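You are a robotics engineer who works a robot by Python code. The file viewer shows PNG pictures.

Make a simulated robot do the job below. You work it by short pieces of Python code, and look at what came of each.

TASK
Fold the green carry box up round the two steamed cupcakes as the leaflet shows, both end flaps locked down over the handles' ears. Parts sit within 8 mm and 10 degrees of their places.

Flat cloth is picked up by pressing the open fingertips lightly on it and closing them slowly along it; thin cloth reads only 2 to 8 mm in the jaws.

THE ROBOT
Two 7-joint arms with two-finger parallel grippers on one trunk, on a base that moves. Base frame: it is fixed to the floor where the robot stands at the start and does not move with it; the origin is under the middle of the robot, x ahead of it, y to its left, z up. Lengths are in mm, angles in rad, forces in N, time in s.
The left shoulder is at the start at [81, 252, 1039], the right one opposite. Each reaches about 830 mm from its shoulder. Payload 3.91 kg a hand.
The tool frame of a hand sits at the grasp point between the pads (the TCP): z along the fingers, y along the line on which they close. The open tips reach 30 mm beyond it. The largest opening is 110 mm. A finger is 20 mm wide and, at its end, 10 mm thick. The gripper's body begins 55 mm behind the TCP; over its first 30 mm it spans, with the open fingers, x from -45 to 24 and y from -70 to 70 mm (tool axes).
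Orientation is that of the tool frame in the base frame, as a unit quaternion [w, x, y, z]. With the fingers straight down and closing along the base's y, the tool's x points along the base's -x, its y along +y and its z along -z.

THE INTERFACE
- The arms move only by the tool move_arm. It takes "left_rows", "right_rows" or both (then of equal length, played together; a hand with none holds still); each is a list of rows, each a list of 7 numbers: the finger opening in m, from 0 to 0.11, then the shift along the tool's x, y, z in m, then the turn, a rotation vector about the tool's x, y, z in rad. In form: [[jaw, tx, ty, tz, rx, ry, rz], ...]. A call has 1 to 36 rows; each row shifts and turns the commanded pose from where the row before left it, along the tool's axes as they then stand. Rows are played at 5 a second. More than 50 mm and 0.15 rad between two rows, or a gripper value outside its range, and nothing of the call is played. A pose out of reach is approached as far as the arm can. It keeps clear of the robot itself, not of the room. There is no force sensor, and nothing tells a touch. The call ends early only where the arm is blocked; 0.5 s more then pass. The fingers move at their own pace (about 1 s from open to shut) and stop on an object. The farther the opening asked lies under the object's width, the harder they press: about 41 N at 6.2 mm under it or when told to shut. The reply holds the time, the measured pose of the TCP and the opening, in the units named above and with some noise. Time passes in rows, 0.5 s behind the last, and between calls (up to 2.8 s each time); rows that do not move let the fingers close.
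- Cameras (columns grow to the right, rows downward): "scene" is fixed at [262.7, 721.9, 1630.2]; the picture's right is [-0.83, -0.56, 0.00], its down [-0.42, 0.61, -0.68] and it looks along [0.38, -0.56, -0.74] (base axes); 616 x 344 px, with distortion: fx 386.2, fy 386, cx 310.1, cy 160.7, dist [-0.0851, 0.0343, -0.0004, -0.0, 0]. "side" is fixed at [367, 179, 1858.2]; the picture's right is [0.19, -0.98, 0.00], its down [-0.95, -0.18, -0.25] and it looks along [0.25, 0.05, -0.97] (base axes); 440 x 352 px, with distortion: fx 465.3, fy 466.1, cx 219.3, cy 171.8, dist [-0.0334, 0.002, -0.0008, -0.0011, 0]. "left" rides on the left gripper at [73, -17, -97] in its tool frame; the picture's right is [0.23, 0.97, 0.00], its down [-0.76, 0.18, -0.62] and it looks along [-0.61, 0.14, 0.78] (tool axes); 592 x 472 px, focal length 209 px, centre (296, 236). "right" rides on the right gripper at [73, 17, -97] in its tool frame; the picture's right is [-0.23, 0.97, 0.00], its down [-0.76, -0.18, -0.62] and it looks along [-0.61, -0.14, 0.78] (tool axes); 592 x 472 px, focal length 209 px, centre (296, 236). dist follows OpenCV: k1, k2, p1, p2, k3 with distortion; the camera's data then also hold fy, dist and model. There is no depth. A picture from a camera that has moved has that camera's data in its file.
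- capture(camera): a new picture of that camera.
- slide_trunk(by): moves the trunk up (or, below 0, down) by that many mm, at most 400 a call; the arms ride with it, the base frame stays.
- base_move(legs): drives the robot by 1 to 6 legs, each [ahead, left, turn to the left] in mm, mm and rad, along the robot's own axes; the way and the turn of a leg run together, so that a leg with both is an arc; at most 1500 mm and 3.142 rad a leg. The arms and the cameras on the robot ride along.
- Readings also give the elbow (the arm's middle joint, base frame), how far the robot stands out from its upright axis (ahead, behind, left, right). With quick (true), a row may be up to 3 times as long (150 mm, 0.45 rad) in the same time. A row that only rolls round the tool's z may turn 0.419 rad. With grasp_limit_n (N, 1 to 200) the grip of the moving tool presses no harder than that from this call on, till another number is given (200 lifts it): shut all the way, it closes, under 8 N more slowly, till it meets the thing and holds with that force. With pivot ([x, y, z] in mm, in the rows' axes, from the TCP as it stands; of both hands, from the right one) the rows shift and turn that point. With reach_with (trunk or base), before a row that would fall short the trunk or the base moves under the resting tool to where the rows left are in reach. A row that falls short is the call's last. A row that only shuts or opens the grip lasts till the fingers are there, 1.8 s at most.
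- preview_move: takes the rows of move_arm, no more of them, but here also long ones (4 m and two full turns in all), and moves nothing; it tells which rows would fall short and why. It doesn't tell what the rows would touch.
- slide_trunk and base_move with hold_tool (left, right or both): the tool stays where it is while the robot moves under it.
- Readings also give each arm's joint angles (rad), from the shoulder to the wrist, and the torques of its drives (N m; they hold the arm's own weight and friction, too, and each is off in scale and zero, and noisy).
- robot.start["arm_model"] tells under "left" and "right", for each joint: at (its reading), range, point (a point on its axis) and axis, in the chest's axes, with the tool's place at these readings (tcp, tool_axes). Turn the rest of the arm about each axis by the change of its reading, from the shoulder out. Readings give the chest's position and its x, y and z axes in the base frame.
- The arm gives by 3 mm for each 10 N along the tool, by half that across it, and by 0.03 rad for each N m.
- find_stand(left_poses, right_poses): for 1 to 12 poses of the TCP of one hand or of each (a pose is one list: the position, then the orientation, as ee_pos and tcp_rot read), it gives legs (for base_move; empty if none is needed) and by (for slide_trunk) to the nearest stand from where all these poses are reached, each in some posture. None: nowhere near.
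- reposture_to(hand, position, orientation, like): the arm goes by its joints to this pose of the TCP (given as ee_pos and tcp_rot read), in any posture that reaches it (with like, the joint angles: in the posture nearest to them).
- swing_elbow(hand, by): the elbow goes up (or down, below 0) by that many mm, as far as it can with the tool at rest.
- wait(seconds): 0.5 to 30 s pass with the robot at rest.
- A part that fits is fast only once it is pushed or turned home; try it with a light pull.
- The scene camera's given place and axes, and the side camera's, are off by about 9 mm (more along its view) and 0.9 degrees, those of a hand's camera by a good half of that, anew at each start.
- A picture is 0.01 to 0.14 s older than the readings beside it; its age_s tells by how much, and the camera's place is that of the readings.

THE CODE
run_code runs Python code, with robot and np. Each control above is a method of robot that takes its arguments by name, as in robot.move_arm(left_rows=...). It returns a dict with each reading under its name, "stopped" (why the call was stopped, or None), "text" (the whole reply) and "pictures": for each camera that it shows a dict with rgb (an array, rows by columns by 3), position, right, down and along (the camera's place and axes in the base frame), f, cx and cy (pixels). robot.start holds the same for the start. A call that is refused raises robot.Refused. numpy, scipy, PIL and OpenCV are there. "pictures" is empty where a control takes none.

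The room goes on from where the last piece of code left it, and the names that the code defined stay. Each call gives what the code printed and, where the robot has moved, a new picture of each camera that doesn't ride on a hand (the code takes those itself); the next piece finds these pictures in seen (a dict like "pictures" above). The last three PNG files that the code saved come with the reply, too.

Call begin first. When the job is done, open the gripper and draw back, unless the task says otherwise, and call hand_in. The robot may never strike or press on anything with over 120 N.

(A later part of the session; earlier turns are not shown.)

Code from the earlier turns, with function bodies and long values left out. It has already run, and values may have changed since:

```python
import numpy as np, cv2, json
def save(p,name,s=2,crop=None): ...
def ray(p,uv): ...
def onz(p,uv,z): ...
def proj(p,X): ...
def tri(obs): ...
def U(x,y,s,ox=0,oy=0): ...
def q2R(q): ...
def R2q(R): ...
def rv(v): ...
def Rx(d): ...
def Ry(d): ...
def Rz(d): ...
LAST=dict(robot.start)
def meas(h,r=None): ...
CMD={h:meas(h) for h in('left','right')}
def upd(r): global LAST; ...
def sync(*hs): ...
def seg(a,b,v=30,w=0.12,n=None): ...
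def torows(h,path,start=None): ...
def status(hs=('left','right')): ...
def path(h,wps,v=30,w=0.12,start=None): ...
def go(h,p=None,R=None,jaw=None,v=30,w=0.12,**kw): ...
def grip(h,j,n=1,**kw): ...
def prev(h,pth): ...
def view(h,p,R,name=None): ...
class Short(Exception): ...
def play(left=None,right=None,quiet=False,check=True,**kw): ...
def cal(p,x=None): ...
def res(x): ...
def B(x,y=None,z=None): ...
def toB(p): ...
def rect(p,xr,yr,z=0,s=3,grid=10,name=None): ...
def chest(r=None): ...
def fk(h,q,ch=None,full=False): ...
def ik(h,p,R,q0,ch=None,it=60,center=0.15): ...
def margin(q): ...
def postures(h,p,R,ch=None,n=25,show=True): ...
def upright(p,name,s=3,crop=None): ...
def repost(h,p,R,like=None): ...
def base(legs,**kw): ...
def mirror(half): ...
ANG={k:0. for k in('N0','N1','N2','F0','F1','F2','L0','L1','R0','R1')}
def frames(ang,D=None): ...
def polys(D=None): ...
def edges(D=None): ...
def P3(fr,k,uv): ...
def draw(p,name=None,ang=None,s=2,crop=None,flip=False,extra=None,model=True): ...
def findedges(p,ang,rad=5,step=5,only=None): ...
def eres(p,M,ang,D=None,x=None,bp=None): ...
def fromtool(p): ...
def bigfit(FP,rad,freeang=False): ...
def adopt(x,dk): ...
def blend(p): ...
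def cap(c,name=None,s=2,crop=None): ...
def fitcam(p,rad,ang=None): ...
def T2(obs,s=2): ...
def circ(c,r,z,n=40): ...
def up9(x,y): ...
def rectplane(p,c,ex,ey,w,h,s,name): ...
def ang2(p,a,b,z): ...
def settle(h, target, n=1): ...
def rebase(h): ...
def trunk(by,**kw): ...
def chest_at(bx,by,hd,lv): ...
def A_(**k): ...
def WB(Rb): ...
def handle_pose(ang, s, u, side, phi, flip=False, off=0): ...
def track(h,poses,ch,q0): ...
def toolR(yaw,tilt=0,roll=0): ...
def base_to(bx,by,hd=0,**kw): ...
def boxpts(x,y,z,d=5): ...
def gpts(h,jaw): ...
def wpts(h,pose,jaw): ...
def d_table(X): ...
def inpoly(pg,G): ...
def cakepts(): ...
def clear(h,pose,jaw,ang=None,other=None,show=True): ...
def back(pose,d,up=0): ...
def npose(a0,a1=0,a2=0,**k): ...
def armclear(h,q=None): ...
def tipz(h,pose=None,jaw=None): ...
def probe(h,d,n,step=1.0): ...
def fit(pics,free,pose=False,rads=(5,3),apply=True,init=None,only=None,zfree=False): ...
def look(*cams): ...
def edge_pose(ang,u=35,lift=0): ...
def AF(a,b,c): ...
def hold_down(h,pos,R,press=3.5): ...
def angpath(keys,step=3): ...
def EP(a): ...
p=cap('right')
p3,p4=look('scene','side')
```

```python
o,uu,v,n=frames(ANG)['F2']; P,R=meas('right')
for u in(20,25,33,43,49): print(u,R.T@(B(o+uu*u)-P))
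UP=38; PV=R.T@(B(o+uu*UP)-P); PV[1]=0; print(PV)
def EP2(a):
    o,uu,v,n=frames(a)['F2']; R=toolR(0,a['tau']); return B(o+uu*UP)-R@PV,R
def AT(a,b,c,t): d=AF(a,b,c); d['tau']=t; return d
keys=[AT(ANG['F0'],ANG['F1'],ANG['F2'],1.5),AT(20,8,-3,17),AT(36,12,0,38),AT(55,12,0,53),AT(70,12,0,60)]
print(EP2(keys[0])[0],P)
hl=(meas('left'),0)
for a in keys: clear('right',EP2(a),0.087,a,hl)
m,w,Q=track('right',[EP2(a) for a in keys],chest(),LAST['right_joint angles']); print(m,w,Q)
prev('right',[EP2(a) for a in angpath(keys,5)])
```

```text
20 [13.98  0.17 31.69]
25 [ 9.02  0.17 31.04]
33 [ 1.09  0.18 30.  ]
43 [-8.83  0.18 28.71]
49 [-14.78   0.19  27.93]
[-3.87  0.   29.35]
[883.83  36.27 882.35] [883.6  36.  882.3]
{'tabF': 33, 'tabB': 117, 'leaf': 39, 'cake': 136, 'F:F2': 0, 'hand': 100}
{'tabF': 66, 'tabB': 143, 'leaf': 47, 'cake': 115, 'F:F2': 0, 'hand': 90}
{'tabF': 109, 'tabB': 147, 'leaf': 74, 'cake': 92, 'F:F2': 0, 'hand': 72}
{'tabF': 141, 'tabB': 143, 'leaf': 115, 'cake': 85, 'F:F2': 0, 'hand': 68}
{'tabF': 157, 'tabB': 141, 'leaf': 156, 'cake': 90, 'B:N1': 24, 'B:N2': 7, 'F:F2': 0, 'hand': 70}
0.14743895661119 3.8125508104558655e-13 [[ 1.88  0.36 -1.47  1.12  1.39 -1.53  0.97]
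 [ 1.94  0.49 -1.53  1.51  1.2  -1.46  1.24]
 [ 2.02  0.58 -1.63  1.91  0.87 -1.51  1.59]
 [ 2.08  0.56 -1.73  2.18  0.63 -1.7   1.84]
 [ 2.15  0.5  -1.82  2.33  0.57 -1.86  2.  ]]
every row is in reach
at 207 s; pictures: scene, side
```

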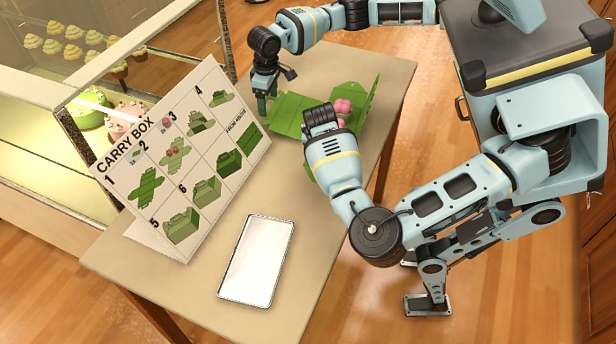

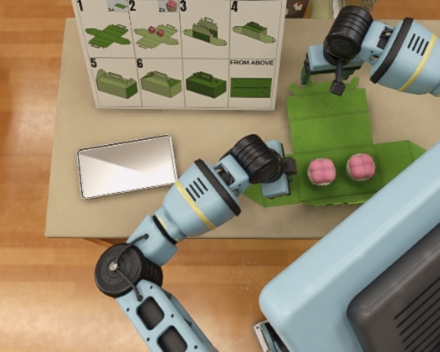

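```python
grip('right',0.078,grasp_limit_n=15)
play(right=[EP2(a) for a in angpath(keys[:3],2.5)])
p,p3,p4=look('right','scene','side')
fit([p,p3,p4],['F0','F1','F2'],init=dict(F0=36,F1=12,F2=0),rads=(6,4,3),pose=True)
draw(p,'a.png'); draw(p3,'b.png',s=5,crop=(240,20,460,200))
o,uu,v,n=frames(ANG)['F2']; P,R=meas('right')
for u in(25,33,43,49): print(u,R.T@(B(o+uu*u)-P))
```

```text
right: pos [882.7  35.7 882.6] err [-0.53 -0.37  0.91] ang [-0.07 -0.1  -0.34] open 86.6 q [ 1.82  0.36 -1.36  1.13  1.3  -1.58  0.96] elbow [ 761.  -251.3 1067.5]
right: pos [826.7  16.9 958.7] err [-0.66 -0.91  1.  ] ang [ 0.12 -0.02 -0.06] open 86.6 q [ 1.88  0.58 -1.45  1.92  0.79 -1.61  1.5 ] elbow [ 772.2 -320.6 1089. ]
pic 53 right
pic 54 scene
pic 55 side
n [85, 115, 140] med 0.45 {'F0': 37.0, 'F1': 8.5, 'F2': 3.3} [674.26 -32.03 820.6 ] 17.91
25 [ 7.9   0.24 34.03]
33 [ 0.04  0.24 32.53]
43 [-9.79  0.24 30.67]
49 [-15.68   0.24  29.55]
at 211 s; pictures: scene, side, a.png, b.png
```

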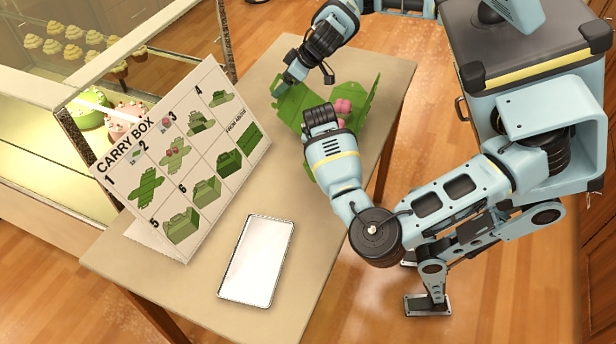

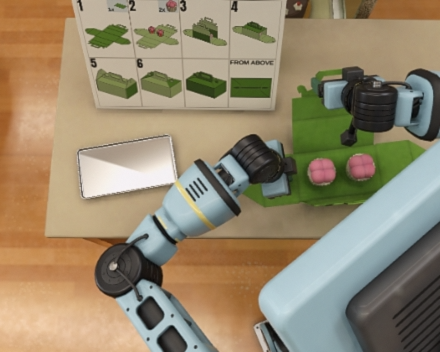

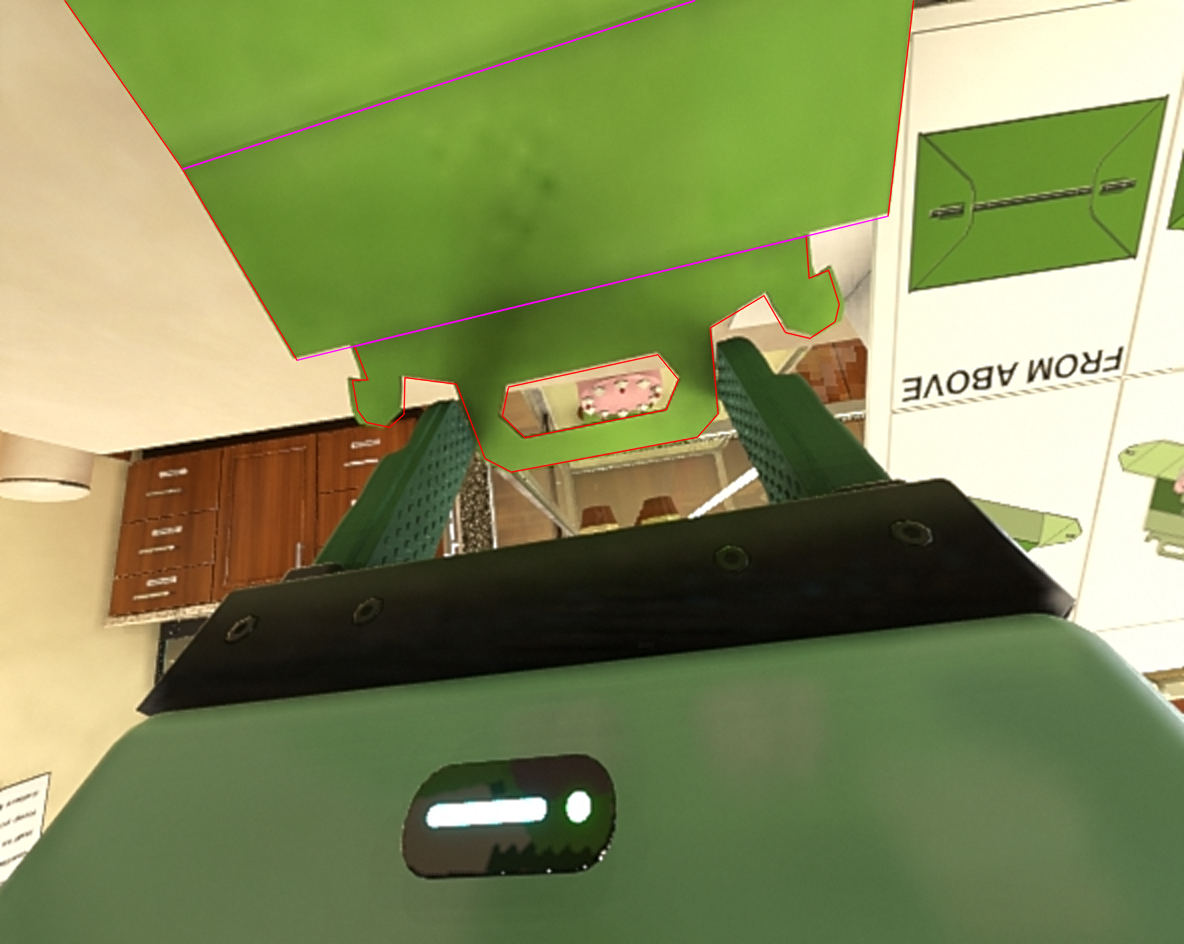

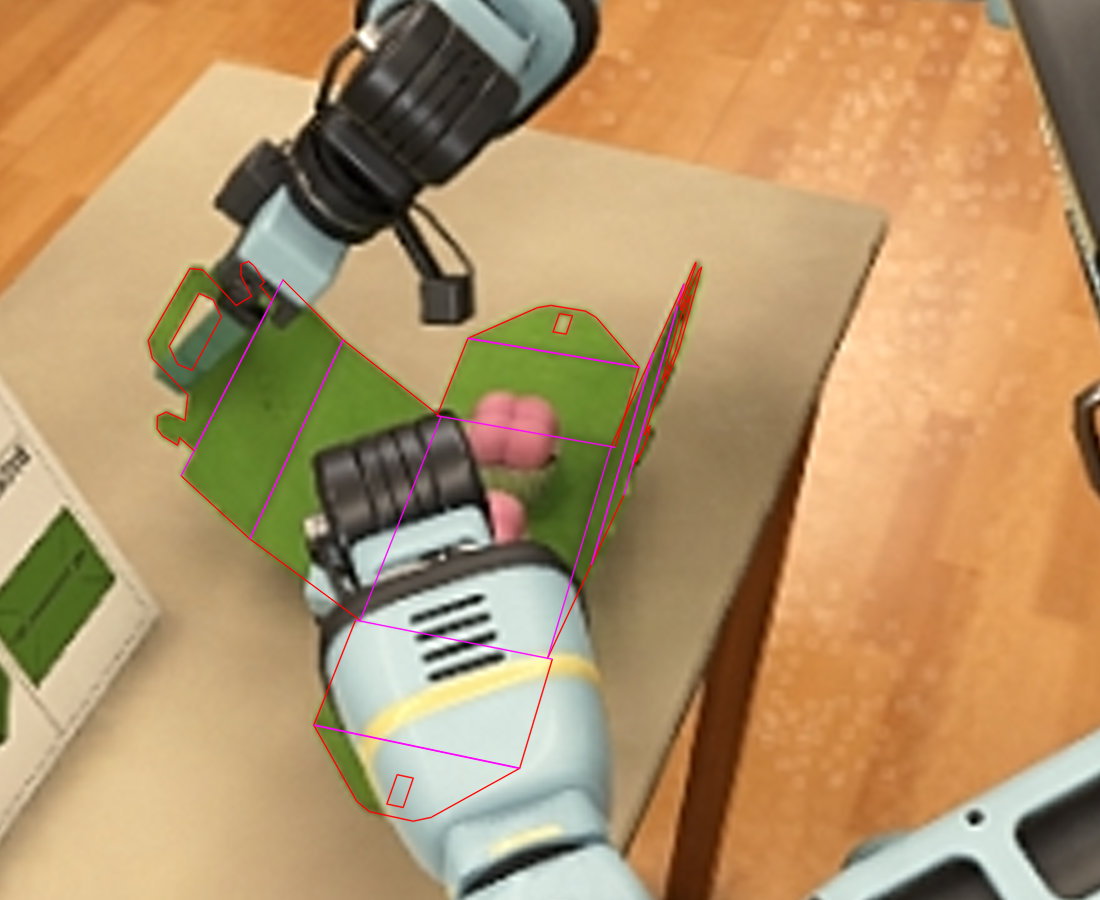

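```python
play(right=[EP2(a) for a in angpath([AT(36,12,0,38),AT(55,11,0,55),AT(68,11,0,62)],2.5)])
p,p3,p4=look('right','scene','side')
fit([p,p3,p4],['F0','F1','F2'],init=dict(F0=68,F1=10,F2=2),rads=(6,4,3),pose=True)
draw(p,'a.png'); draw(p3,'b.png',s=5,crop=(240,20,460,200))
```

```text
right: pos [746.7  -8.  997.3] err [0.36 0.72 0.43] ang [-0.22 -0.2  -0.08] open 86.6 q [ 1.91  0.53 -1.61  2.31  0.37 -1.95  1.78] elbow [ 772.9 -305.2 1093.2]
pic 56 right
pic 57 scene
pic 58 side
n [80, 67, 53] med 0.53 {'F0': 68.8, 'F1': 7.3, 'F2': 4.2} [673.75 -31.45 820.6 ] 17.64
at 214 s; pictures: scene, side, a.png, b.png
```

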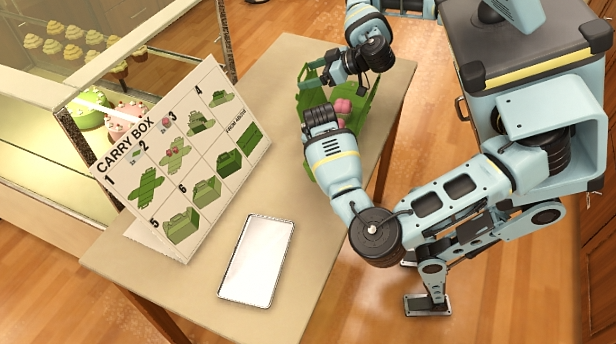

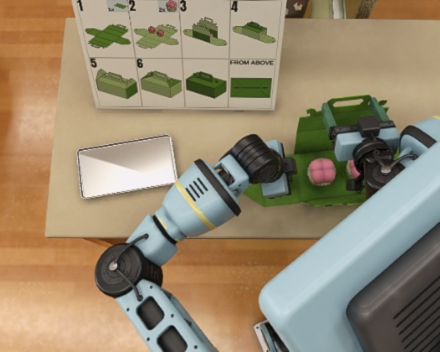

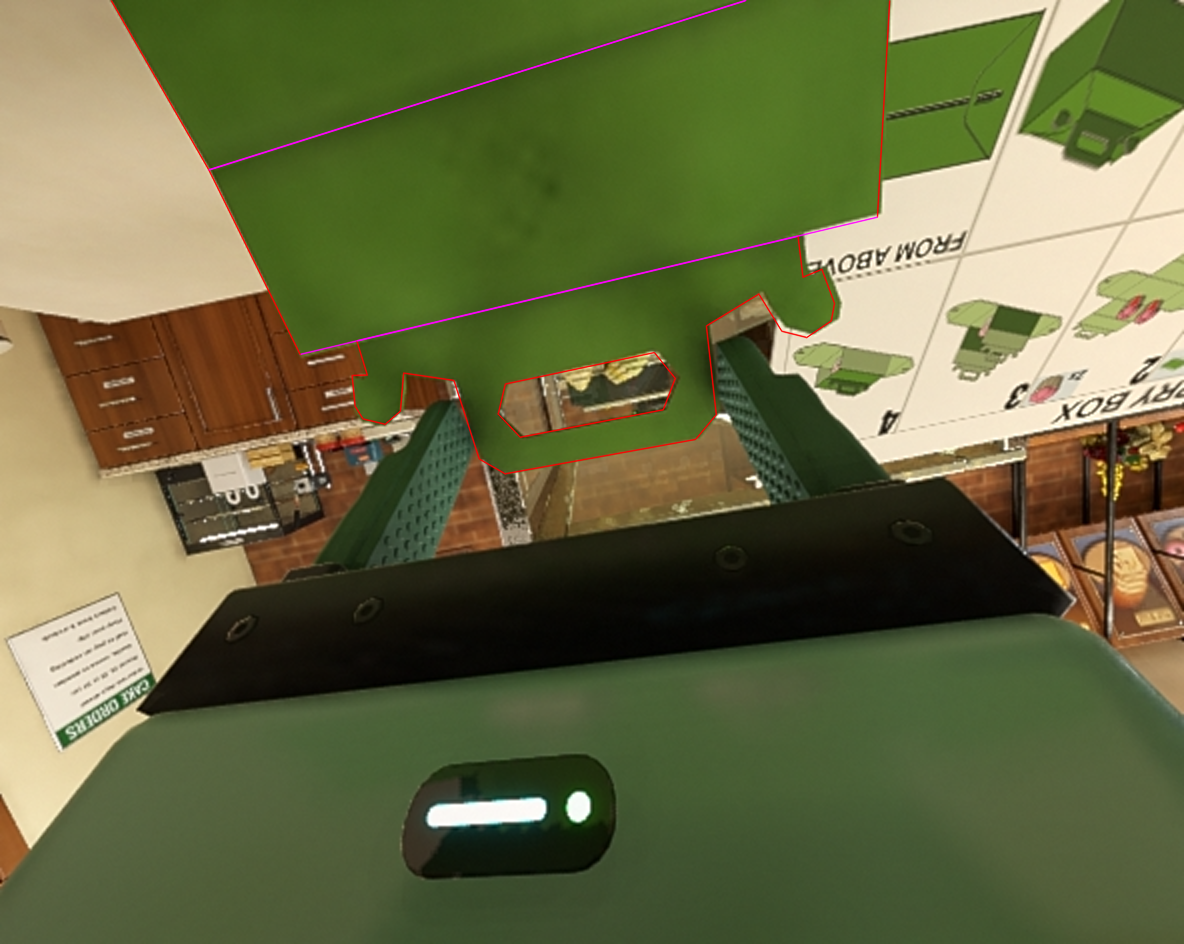

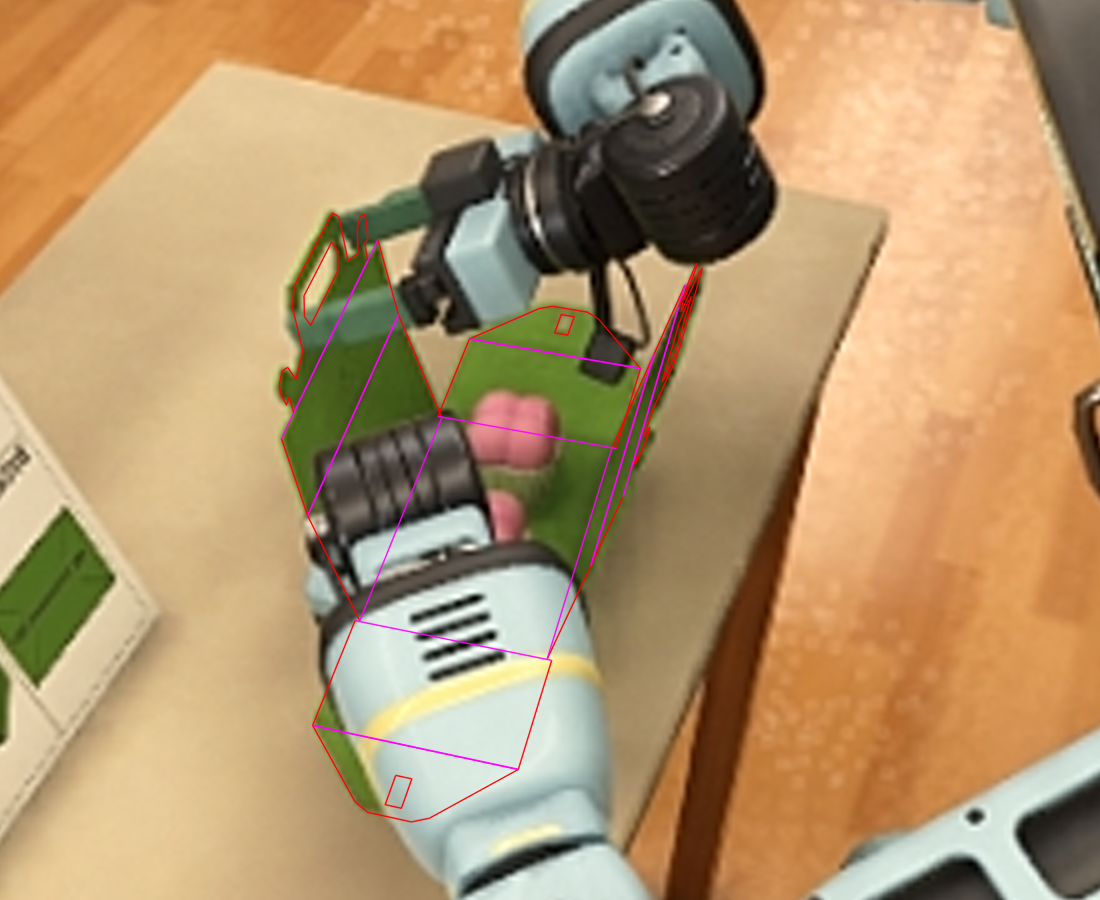

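```python
play(right=[EP2(a) for a in angpath([AT(68,11,0,62),AT(55,8,0,48),AT(33,2,0,20)],2.5)])
grip('right',0.102,n=2)
go('right',*back(CMD['right'],45),v=15); upd(robot.wait(seconds=1))
p,p3,p4=look('right','scene','side')
fit([p,p3,p4],['F0','F1','F2'],init=dict(F0=32,F1=0,F2=0),rads=(8,5,3),pose=True)
draw(p,'a.png'); draw(p3,'b.png',s=5,crop=(240,20,460,200))
def gpts(h,jaw):
    j=jaw*500; F=[]
    for s in(1,-1):
        F+=[boxpts((-10,10),(s*j,s*(j+10)),(2,30),3),boxpts((-10,10),(s*j,s*(j+15)),(-55,2),4)]
    cy=-17 if h=='left' else 17
    body=[boxpts((-25,25),(-max(64,j+18),max(64,j+18)),(-110,-55),6),boxpts((-45,-24),(-20,20),(-108,-55),6),boxpts((-38,38),(-38,38),(-150,-110),10),boxpts((-50,50),(-50,50),(-240,-150),12)]
    cam=[boxpts((57,95),(cy-18,cy+18),(-125,-85),7),boxpts((24,75),(cy-7,cy+7),(-135,-115),7)]
    return np.vstack(F),np.vstack(body+cam)
```

```text
right: pos [851.5  25.1 945.5] err [0.94 0.32 1.46] ang [ 0.25 -0.01  0.16] open 86.8 q [ 1.87  0.51 -1.36  1.62  1.09 -1.6   1.28] elbow [ 769.1 -300.4 1086.9]
right: pos [851.5  25.2 945. ] err [0.94 0.42 0.96] ang [ 0.27 -0.12  0.15] open 102.0 q [ 1.87  0.51 -1.36  1.62  1.09 -1.6   1.28] elbow [ 769.1 -300.4 1086.9]
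right: pos [836.2  21.3 986.7] err [0.31 1.18 0.38] ang [ 0.27 -0.12  0.15] open 102.0 q [ 1.94  0.52 -1.34  1.68  1.15 -1.67  1.31] elbow [ 774.7 -303.4 1108.8]
pic 59 right
pic 60 scene
pic 61 side
n [102, 124, 160] med 0.57 {'F0': 33.1, 'F1': 2.5, 'F2': -4.2} [675.   -31.78 820.6 ] 18.3
at 221 s; pictures: scene, side, a.png, b.png
```

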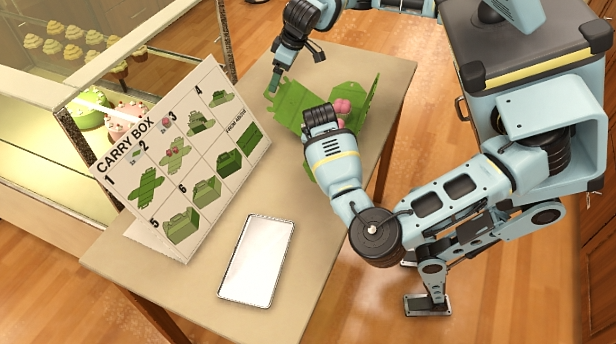

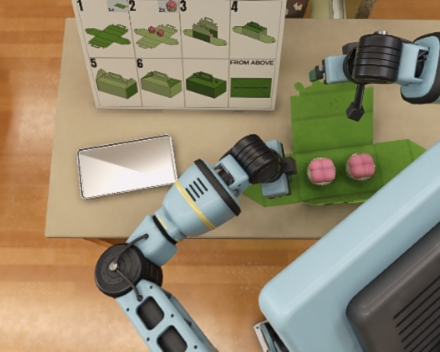

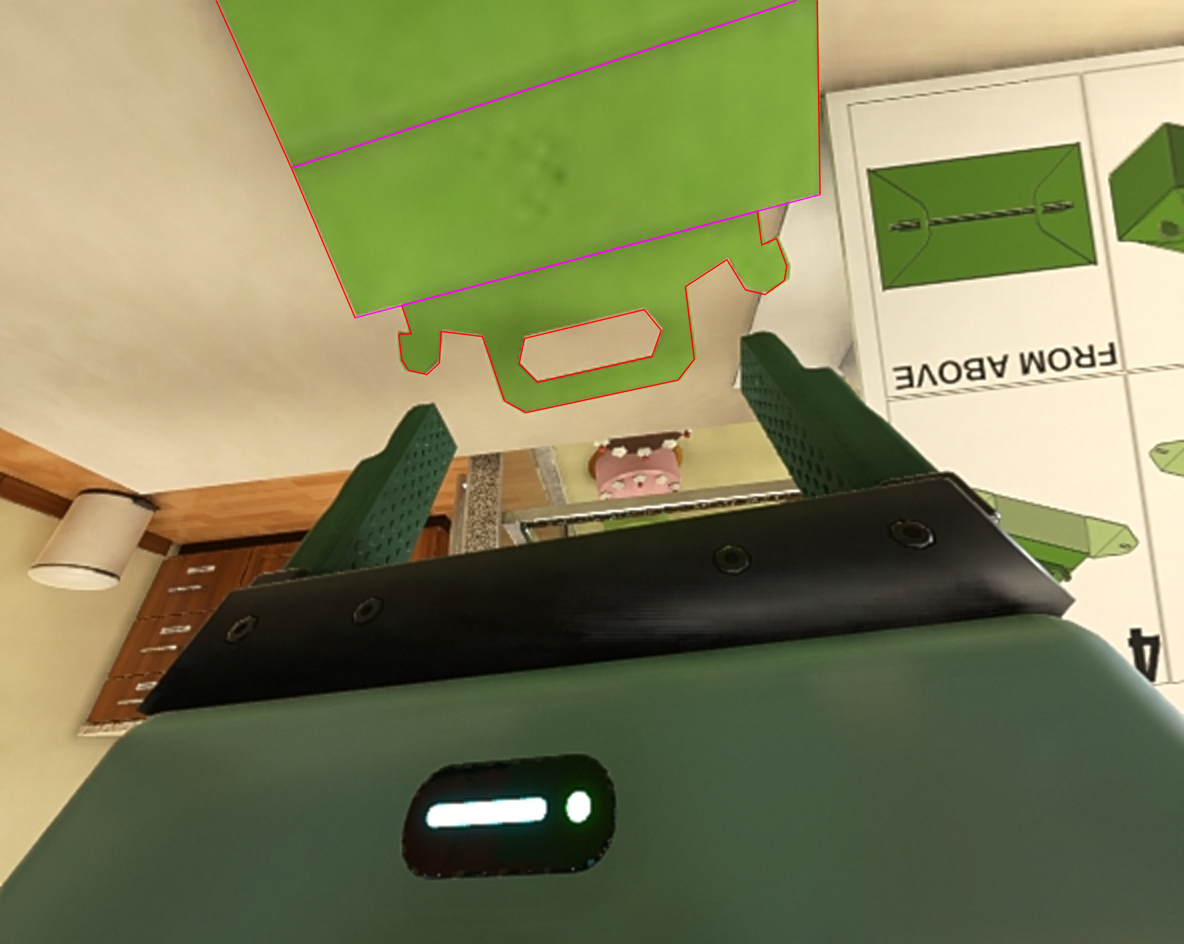

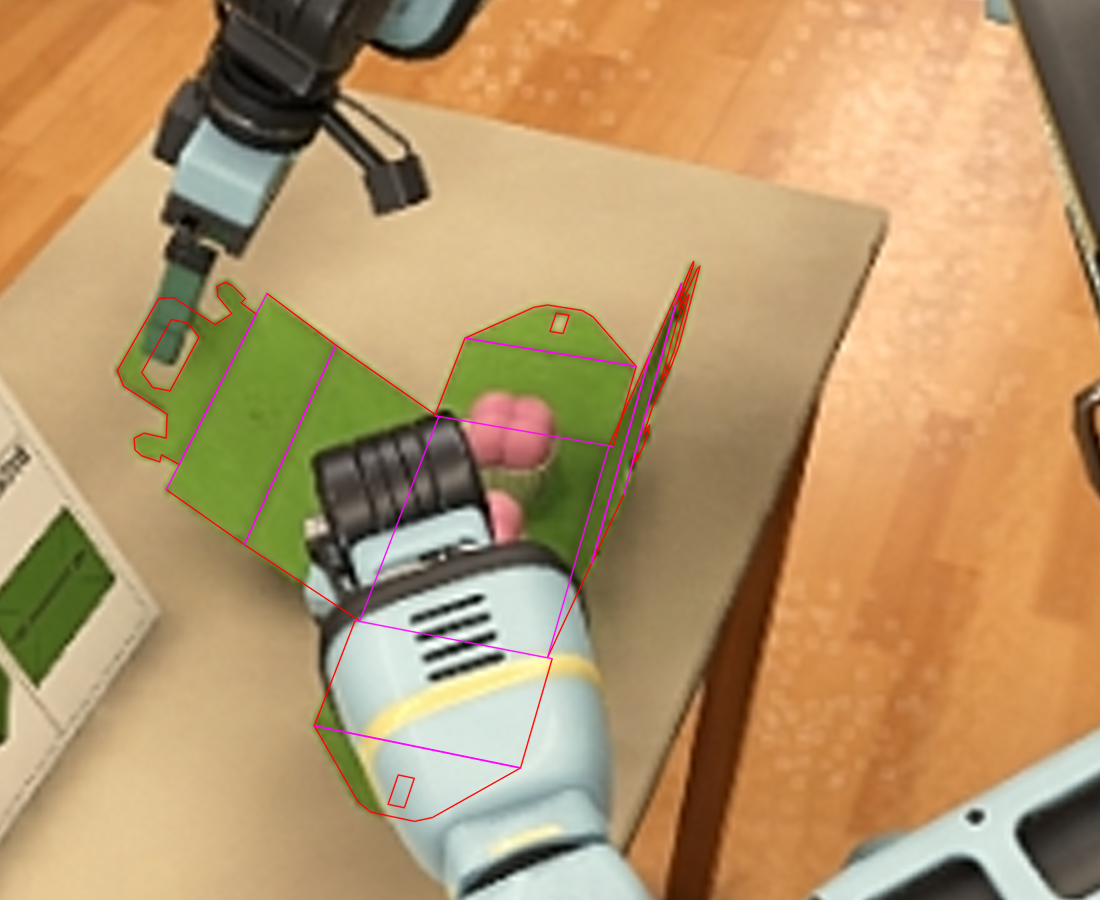

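```python
ANG.update(F0=33.7,F1=0,F2=0)
def fpose(a0,a1=0,a2=0,phi=15): return handle_pose(AF(a0,a1,a2),'F',48,-38,phi)
pre=back(fpose(33.7),110,150); print(toB(pre[0]))
postures('right',*pre)
seq=[pre,back(fpose(33.7),110),fpose(33.7)]+[fpose(a) for a in(55,75,95,113,80)]+[fpose(85,50,-50),fpose(85,90,-95),fpose(80,118,-120)]
m,w,Q=track('right',seq,chest(),[1.7,1,-1.6,1.5,0,1.1,-.8]); print(m,w);print(Q)
hl=(meas('left'),0)
for ps,a in zip(seq,[ANG]*3+[AF(a,0,0) for a in(55,75,95,113,80)]+[AF(85,50,-50),AF(85,90,-95),AF(80,118,-120)]): clear('right',ps,0.002,a,hl)
armclear('right',Q[1]);armclear('right',Q[2]);armclear('right',Q[-1])
```

```text
[ 231.86 -144.25  267.61]
[ 2.08  0.84 -1.72  0.94 -0.05  1.48 -0.64] margin 0.52 elbow [ 769.55 -410.2  1137.6 ]
[ 1.66  0.74 -0.76  0.94 -0.7   1.61 -0.33] margin 0.40 elbow [ 764.6 -390.5 1056.7]
[-0.8   2.39  0.8   0.94  0.39  1.52 -0.86] margin 0.18 elbow [ 768.49 -390.65 1189.72]
[ 2.35  0.75 -2.36  0.93 -2.74 -1.52  2.27] margin 0.13 elbow [ 768.47 -389.48 1190.97]
[ 1.6   0.67 -0.54  0.94  2.27 -1.67  2.88] margin 0.13 elbow [ 762.24 -375.78 1039.52]
[-0.69  2.51  0.42  0.94 -2.45 -1.6   2.15] margin 0.06 elbow [ 765.78 -363.1  1218.06]
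0.13866780390695332 5.439917318369073e-13
[[ 1.99  0.85 -1.52  0.94 -0.18  1.49 -0.57]
 [ 1.73  0.72 -1.52  0.71 -0.18  1.55 -0.85]
 [ 1.7   0.68 -1.52  0.98 -0.19  1.24 -0.83]
 [ 1.73  0.91 -1.47  1.46 -0.32  0.94 -0.99]
 [ 1.73  1.08 -1.43  1.83 -0.45  0.69 -1.15]
 [ 1.68  1.23 -1.42  2.15 -0.62  0.44 -1.32]
 [ 1.59  1.32 -1.45  2.37 -0.81  0.21 -1.52]
 [ 1.7   1.12 -1.39  1.91 -0.52  0.64 -1.17]
 [ 1.63  1.22 -1.41  2.14 -0.59  0.48 -1.23]
 [ 1.53  1.21 -1.41  2.13 -0.54  0.47 -1.28]
 [ 1.47  1.17 -1.4   2.05 -0.51  0.51 -1.32]]
{'tabF': 250, 'tabB': 210, 'leaf': 227, 'cake': 288, 'hand': 318}
{'tabF': 100, 'tabB': 60, 'leaf': 226, 'cake': 207, 'hand': 288}
{'tabF': 84, 'tabB': 44, 'leaf': 122, 'cake': 163, 'B:F1': 21, 'F:F2': 1, 'B:F2': 19, 'hand': 187}
{'tabF': 131, 'tabB': 107, 'leaf': 137, 'cake': 145, 'B:F1': 21, 'F:F2': 1, 'B:F2': 19, 'hand': 167}
{'tabF': 159, 'tabB': 145, 'leaf': 178, 'cake': 124, 'B:F1': 21, 'F:F2': 1, 'B:F2': 19, 'hand': 152}
{'tabF': 166, 'tabB': 153, 'leaf': 221, 'cake': 106, 'B:F1': 21, 'F:F2': 1, 'B:F2': 19, 'hand': 138}
{'tabF': 150, 'tabB': 135, 'leaf': 256, 'cake': 90, 'B:N1': 16, 'B:N2': 14, 'B:F1': 21, 'F:F2': 1, 'B:F2': 19, 'hand': 131}
{'tabF': 163, 'tabB': 150, 'leaf': 189, 'cake': 119, 'B:F1': 21, 'F:F2': 1, 'B:F2': 19, 'hand': 148}
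{'tabF': 150, 'tabB': 137, 'leaf': 225, 'cake': 93, 'B:F1': 21, 'F:F2': 1, 'B:F2': 19, 'hand': 132}
{'tabF': 115, 'tabB': 102, 'leaf': 222, 'cake': 61, 'B:F1': 19, 'F:F2': 1, 'B:F2': 19, 'hand': 122}
{'tabF': 92, 'tabB': 78, 'leaf': 207, 'cake': 42, 'B:F0': 11, 'B:F1': 10, 'F:F2': 1, 'B:F2': 19, 'hand': 118}
right arm axis to table 146, leaflet 439 elbow [ -22.38 -355.72  231.  ] wrist [ 272.7  -327.86  144.9 ]
right arm axis to table 130, leaflet 334 elbow [ -20.01 -342.98  219.41] wrist [ 249.01 -221.61  129.1 ]
right arm axis to table 159, leaflet 387 elbow [-120.8  -475.78  231.89] wrist [  37.9  -221.6   157.98]
at 221 s; pictures: none, as the robot has not moved
```

```python
play(right=path('right',[(B(150,-60,230),toolR(0,20)),(B(150,-300,230),toolR(0,20),0.045)],v=35))
pre=(B(150,-200,300),fpose(33.7)[1]); ps=postures('right',*pre,n=10)
repost('right',*pre,like=[2.0,1.1,-1.6,1.5,0,1.2,-.7])
```

```text
right: pos [ 910.3 -267.9 1050.7] err [-1.3   1.62  0.1 ] ang [-0.1   0.03  0.15] open 70.8 q [ 1.89  1.28 -1.11  1.91  1.38 -1.65  0.78] elbow [ 706.7 -543.  1132.3]
[ 2.13  1.19 -1.66  1.37 -0.11  1.4  -0.55] margin 0.61 elbow [ 724.72 -514.43 1147.74]
[ 1.37  0.97 -0.43  1.37 -0.67  1.57 -0.14] margin 0.44 elbow [ 727.12 -477.8  1034.11]
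[ 1.48  1.06 -0.68  1.37  2.62 -1.5   2.9 ] margin 0.10 elbow [ 726.59 -495.42 1062.62]
right: pos [ 879.9 -175.5 1120. ] err [-0.31 -0.93 -0.6 ] ang [0.   0.31 0.04] open 44.9 q [ 2.    1.18 -1.49  1.36 -0.17  1.41 -0.5 ] elbow [ 726.9 -512.6 1135.2]
at 230 s; pictures: scene, side
```

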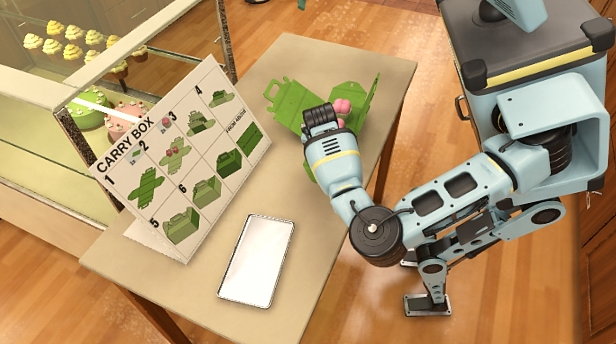

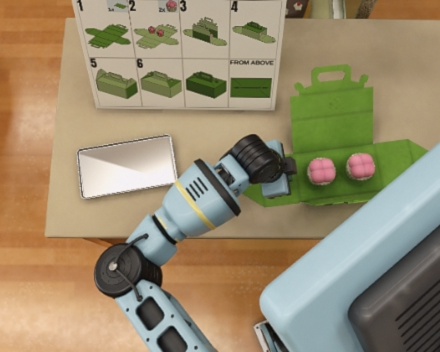

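```python
play(right=path('right',[back(fpose(33.7),100,60),back(fpose(33.7),100)],v=25)); rebase('right'); armclear('right')
p,p3,p4=look('right','scene','side')
fit([p,p3,p4],['F0','F1','F2'],rads=(4,3),pose=True,apply=False)
draw(p,'a.png')
```

```text
right: pos [935.2 -87.4 937.2] err [-0.15  0.05  0.42] ang [-0.03  0.24 -0.08] open 44.9 q [ 1.73  0.72 -1.53  0.72 -0.17  1.53 -0.86] elbow [ 767.1 -371.8 1050. ]
right arm axis to table 144, leaflet 429 elbow [ -23.65 -352.61  231.35] wrist [ 269.97 -318.3   142.65]
pic 62 right
pic 63 scene
pic 64 side
n [108, 136, 236] med 0.45 {'F0': 33.6, 'F1': 1.1, 'F2': -0.1} [675.11 -31.6  820.6 ] 18.3
at 232 s; pictures: scene, side, a.png
```

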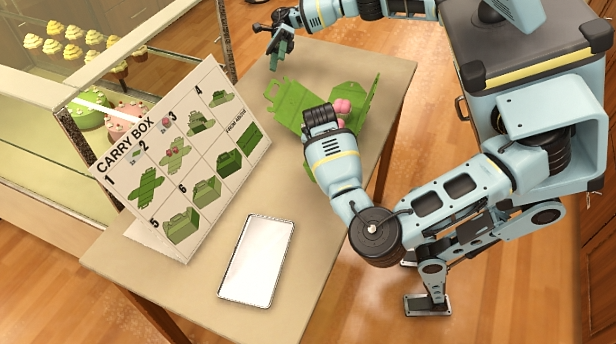

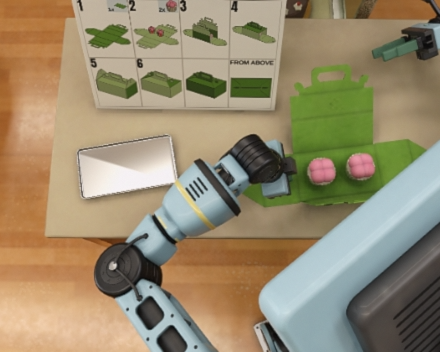

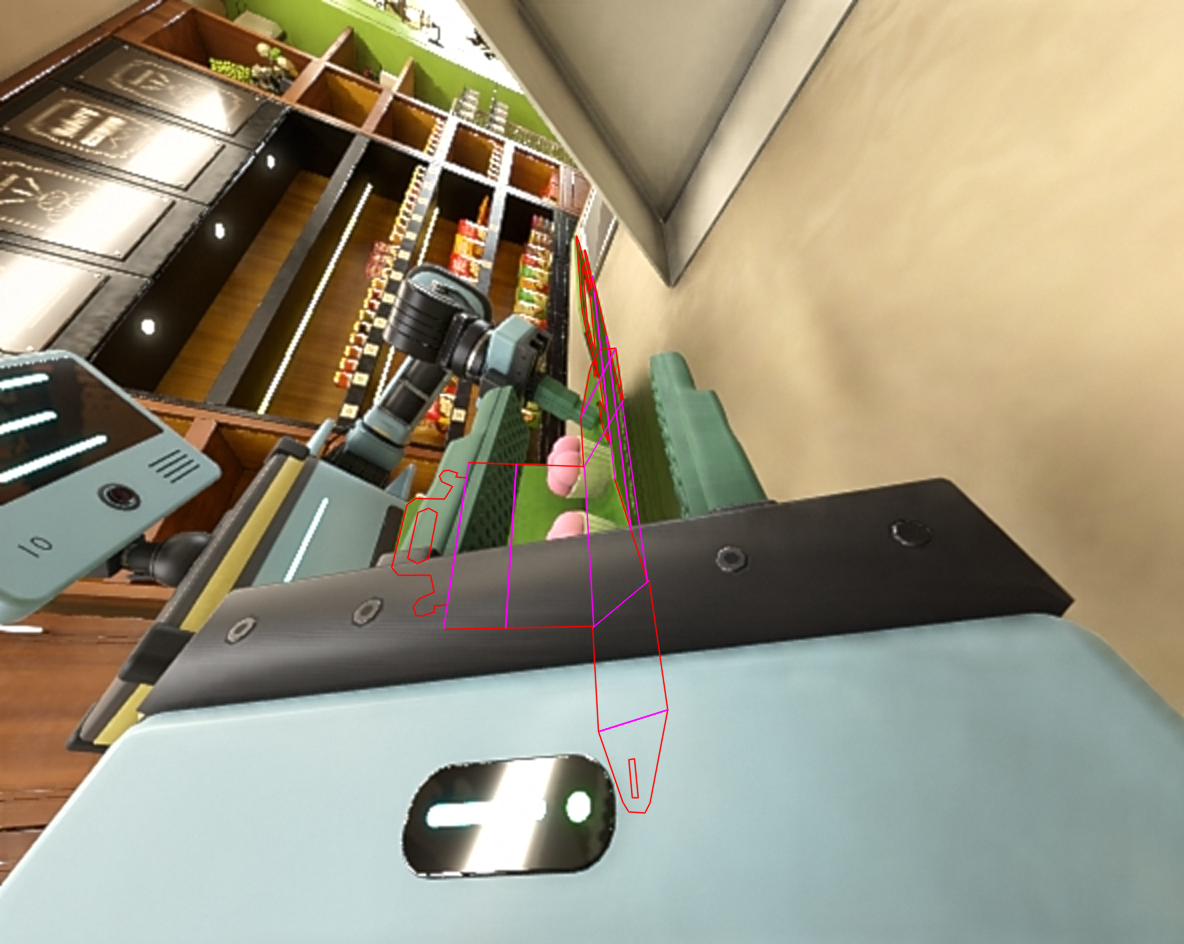

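```python
go('right',*fpose(34.2),v=12); 
grip('right',0.015); grip('right',0.0,n=2,grasp_limit_n=20)
assert LAST['right_opening']<4
print('left',meas('left')[0]-CMD['left'][0])
play(right=path('right',[fpose(a) for a in np.arange(37,106.1,3)],v=12))
p,p3,p4=look('right','scene','side')
fit([p,p3,p4],['F0','F1','F2'],init=dict(F0=106),rads=(4,3),pose=True,apply=False)
draw(p,'a.png',AF(106,0,0)); draw(p3,'b.png',AF(106,0,0),s=5,crop=(240,20,460,200))
```

```text
right: pos [883.3  -1.9 922.2] err [-0.43  0.88 -1.55] ang [-0.07  0.49  0.04] open 44.9 q [ 1.71  0.68 -1.57  0.98 -0.15  1.24 -0.85] elbow [ 764.5 -362.7 1045.4]
right: pos [883.6  -2.4 922.7] err [-0.13  0.38 -1.05] ang [0.01 0.41 0.16] open 14.7 q [ 1.71  0.68 -1.56  0.98 -0.15  1.24 -0.85] elbow [ 764.5 -362.7 1045.4]
right: pos [883.3  -4.4 922.8] err [-0.43 -1.62 -0.95] ang [0.05 0.26 0.16] open 1.7 q [ 1.72  0.68 -1.56  0.98 -0.15  1.24 -0.85] elbow [ 762.6 -362.4 1042.1]
left [-0.3   0.6   3.38]
right: pos [693.9 -65.  997.6] err [2.3  1.31 0.6 ] ang [ 0.11 -0.01 -0.13] open 1.7 q [ 1.68  1.29 -1.49  2.29 -0.66  0.3  -1.51] elbow [ 699.7 -547.7 1093.5]
pic 65 right
pic 66 scene
pic 67 side
n [127, 101, 47] med 0.7 {'F0': 101.1, 'F1': 6.0, 'F2': -0.1} [672.81 -32.69 820.6 ] 17.46
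at 243 s; pictures: scene, side, a.png, b.png
```

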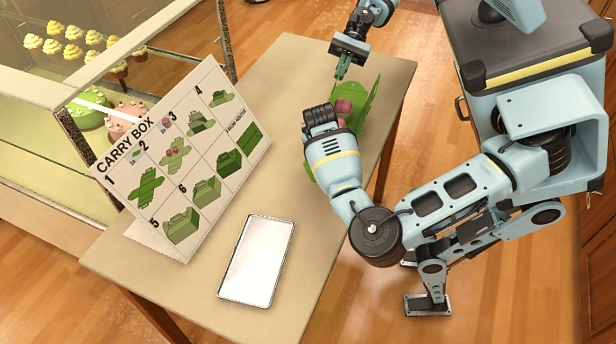

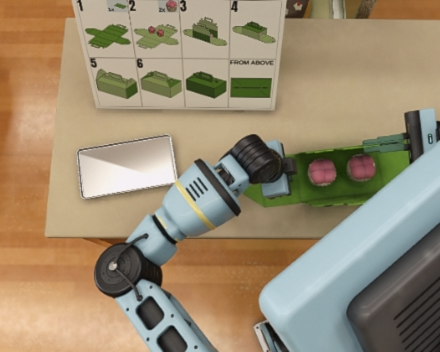

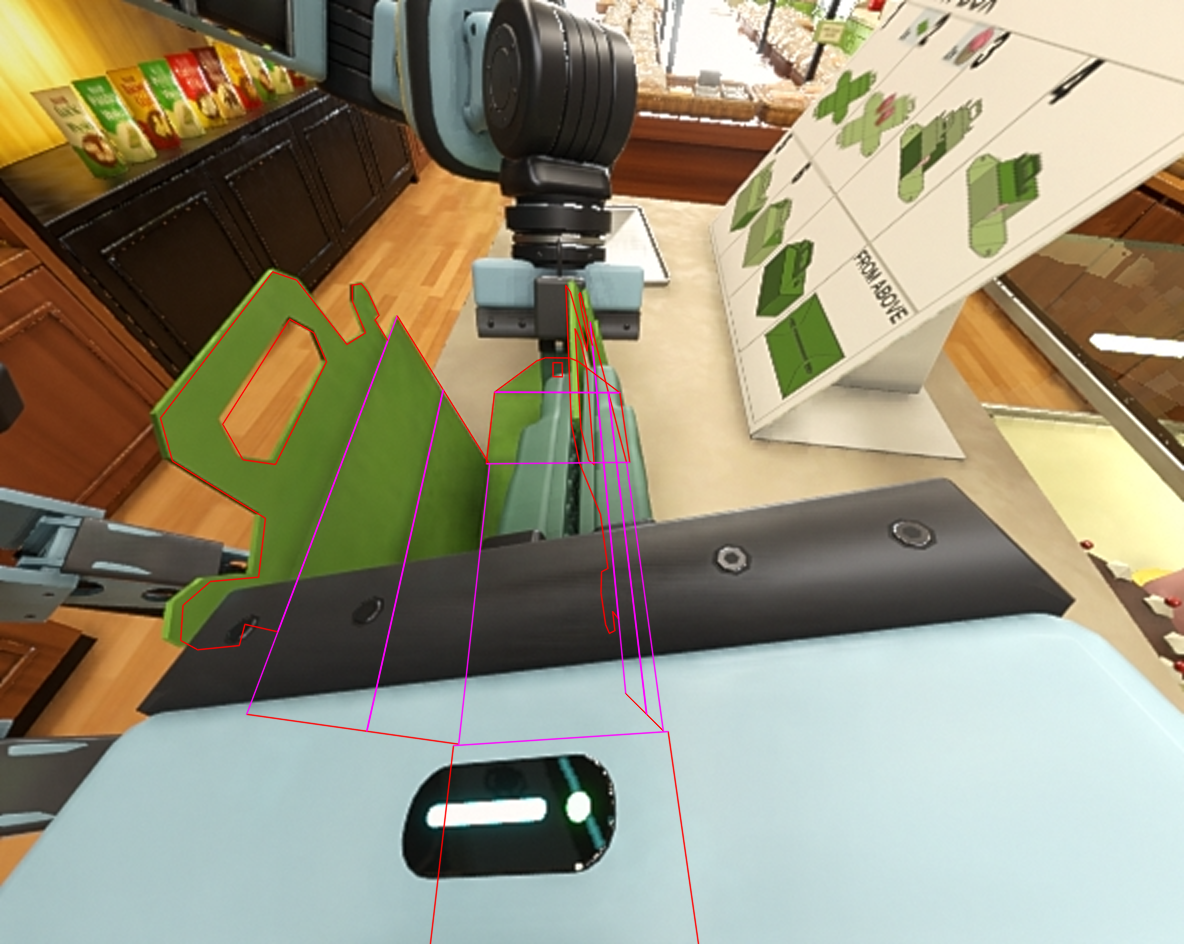

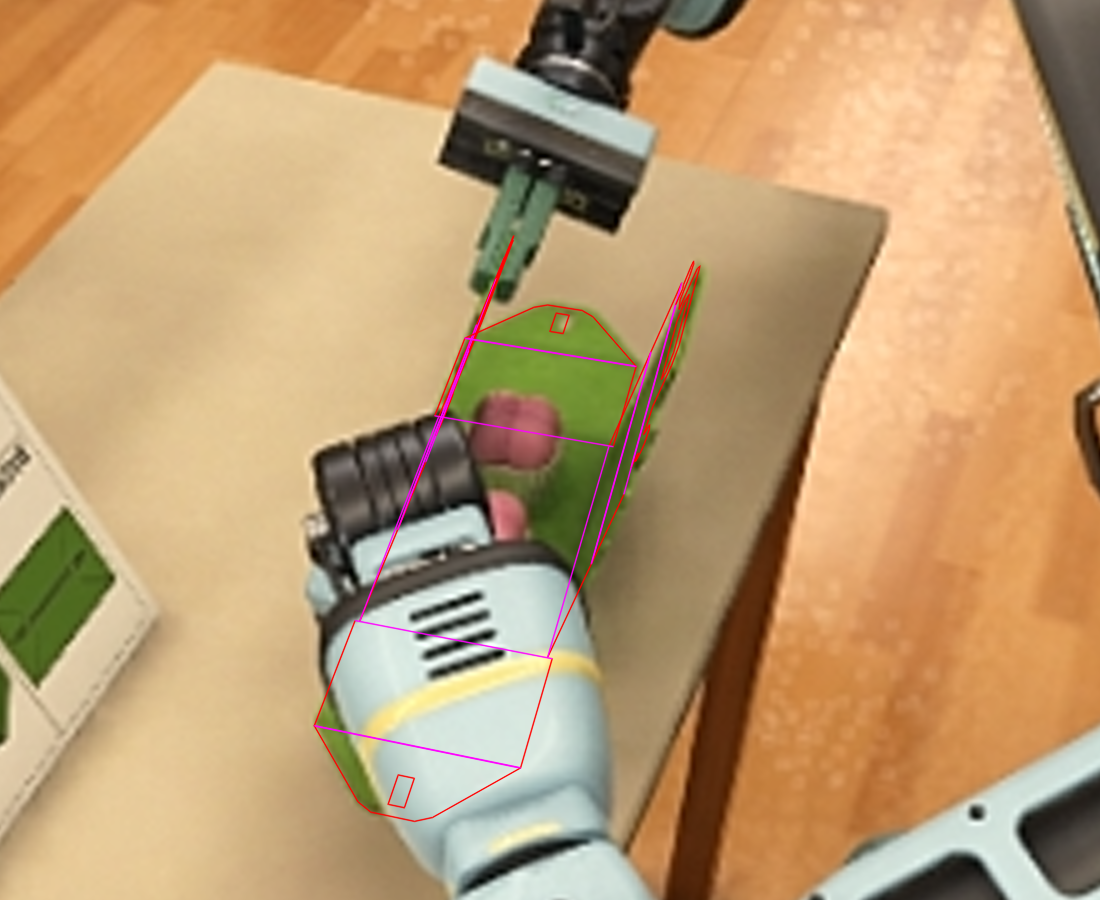

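```python
play(right=path('right',[fpose(a) for a in(109,112,114.5)],v=8)); upd(robot.wait(seconds=1))
play(right=path('right',[fpose(a) for a in np.arange(111,89,-3)],v=12))
def FP_(a): return fpose(a['F0'],a['F1'],a['F2'])
play(right=[FP_(a) for a in angpath([AF(90,0,0),AF(80,25,-20),AF(80,60,-55),AF(80,90,-88)],3)])
p,p3,p4=look('right','scene','side')
a=AF(80,90,-88)
draw(p,'a.png',a); draw(p3,'b.png',a,s=5,crop=(240,20,460,200)); draw(p4,'c.png',a,s=5,crop=(230,60,440,290))
```

```text
right: pos [669.3 -74.5 988.6] err [ 1.92 -0.18  1.02] ang [0.05 0.01 0.05] open 1.7 q [ 1.61  1.33 -1.5   2.38 -0.75  0.19 -1.62] elbow [ 688.9 -556.4 1091.6]
right: pos [ 739.2  -48.4 1005.4] err [-0.43  2.03  1.29] ang [ 0.07 -0.18  0.13] open 1.7 q [ 1.77  1.19 -1.51  2.06 -0.5   0.5  -1.34] elbow [ 720.6 -517.8 1096.1]
right: pos [711.2 -60.  966.1] err [2.83 0.77 8.73] ang [ 0.87 -0.23 -0.1 ] open 1.7 q [ 1.64  1.21 -1.5   2.11 -0.45  0.46 -1.38] elbow [ 708.9 -524.7 1076.8]
pic 68 right
pic 69 scene
pic 70 side
at 255 s; pictures: scene, side, a.png, b.png, c.png
```

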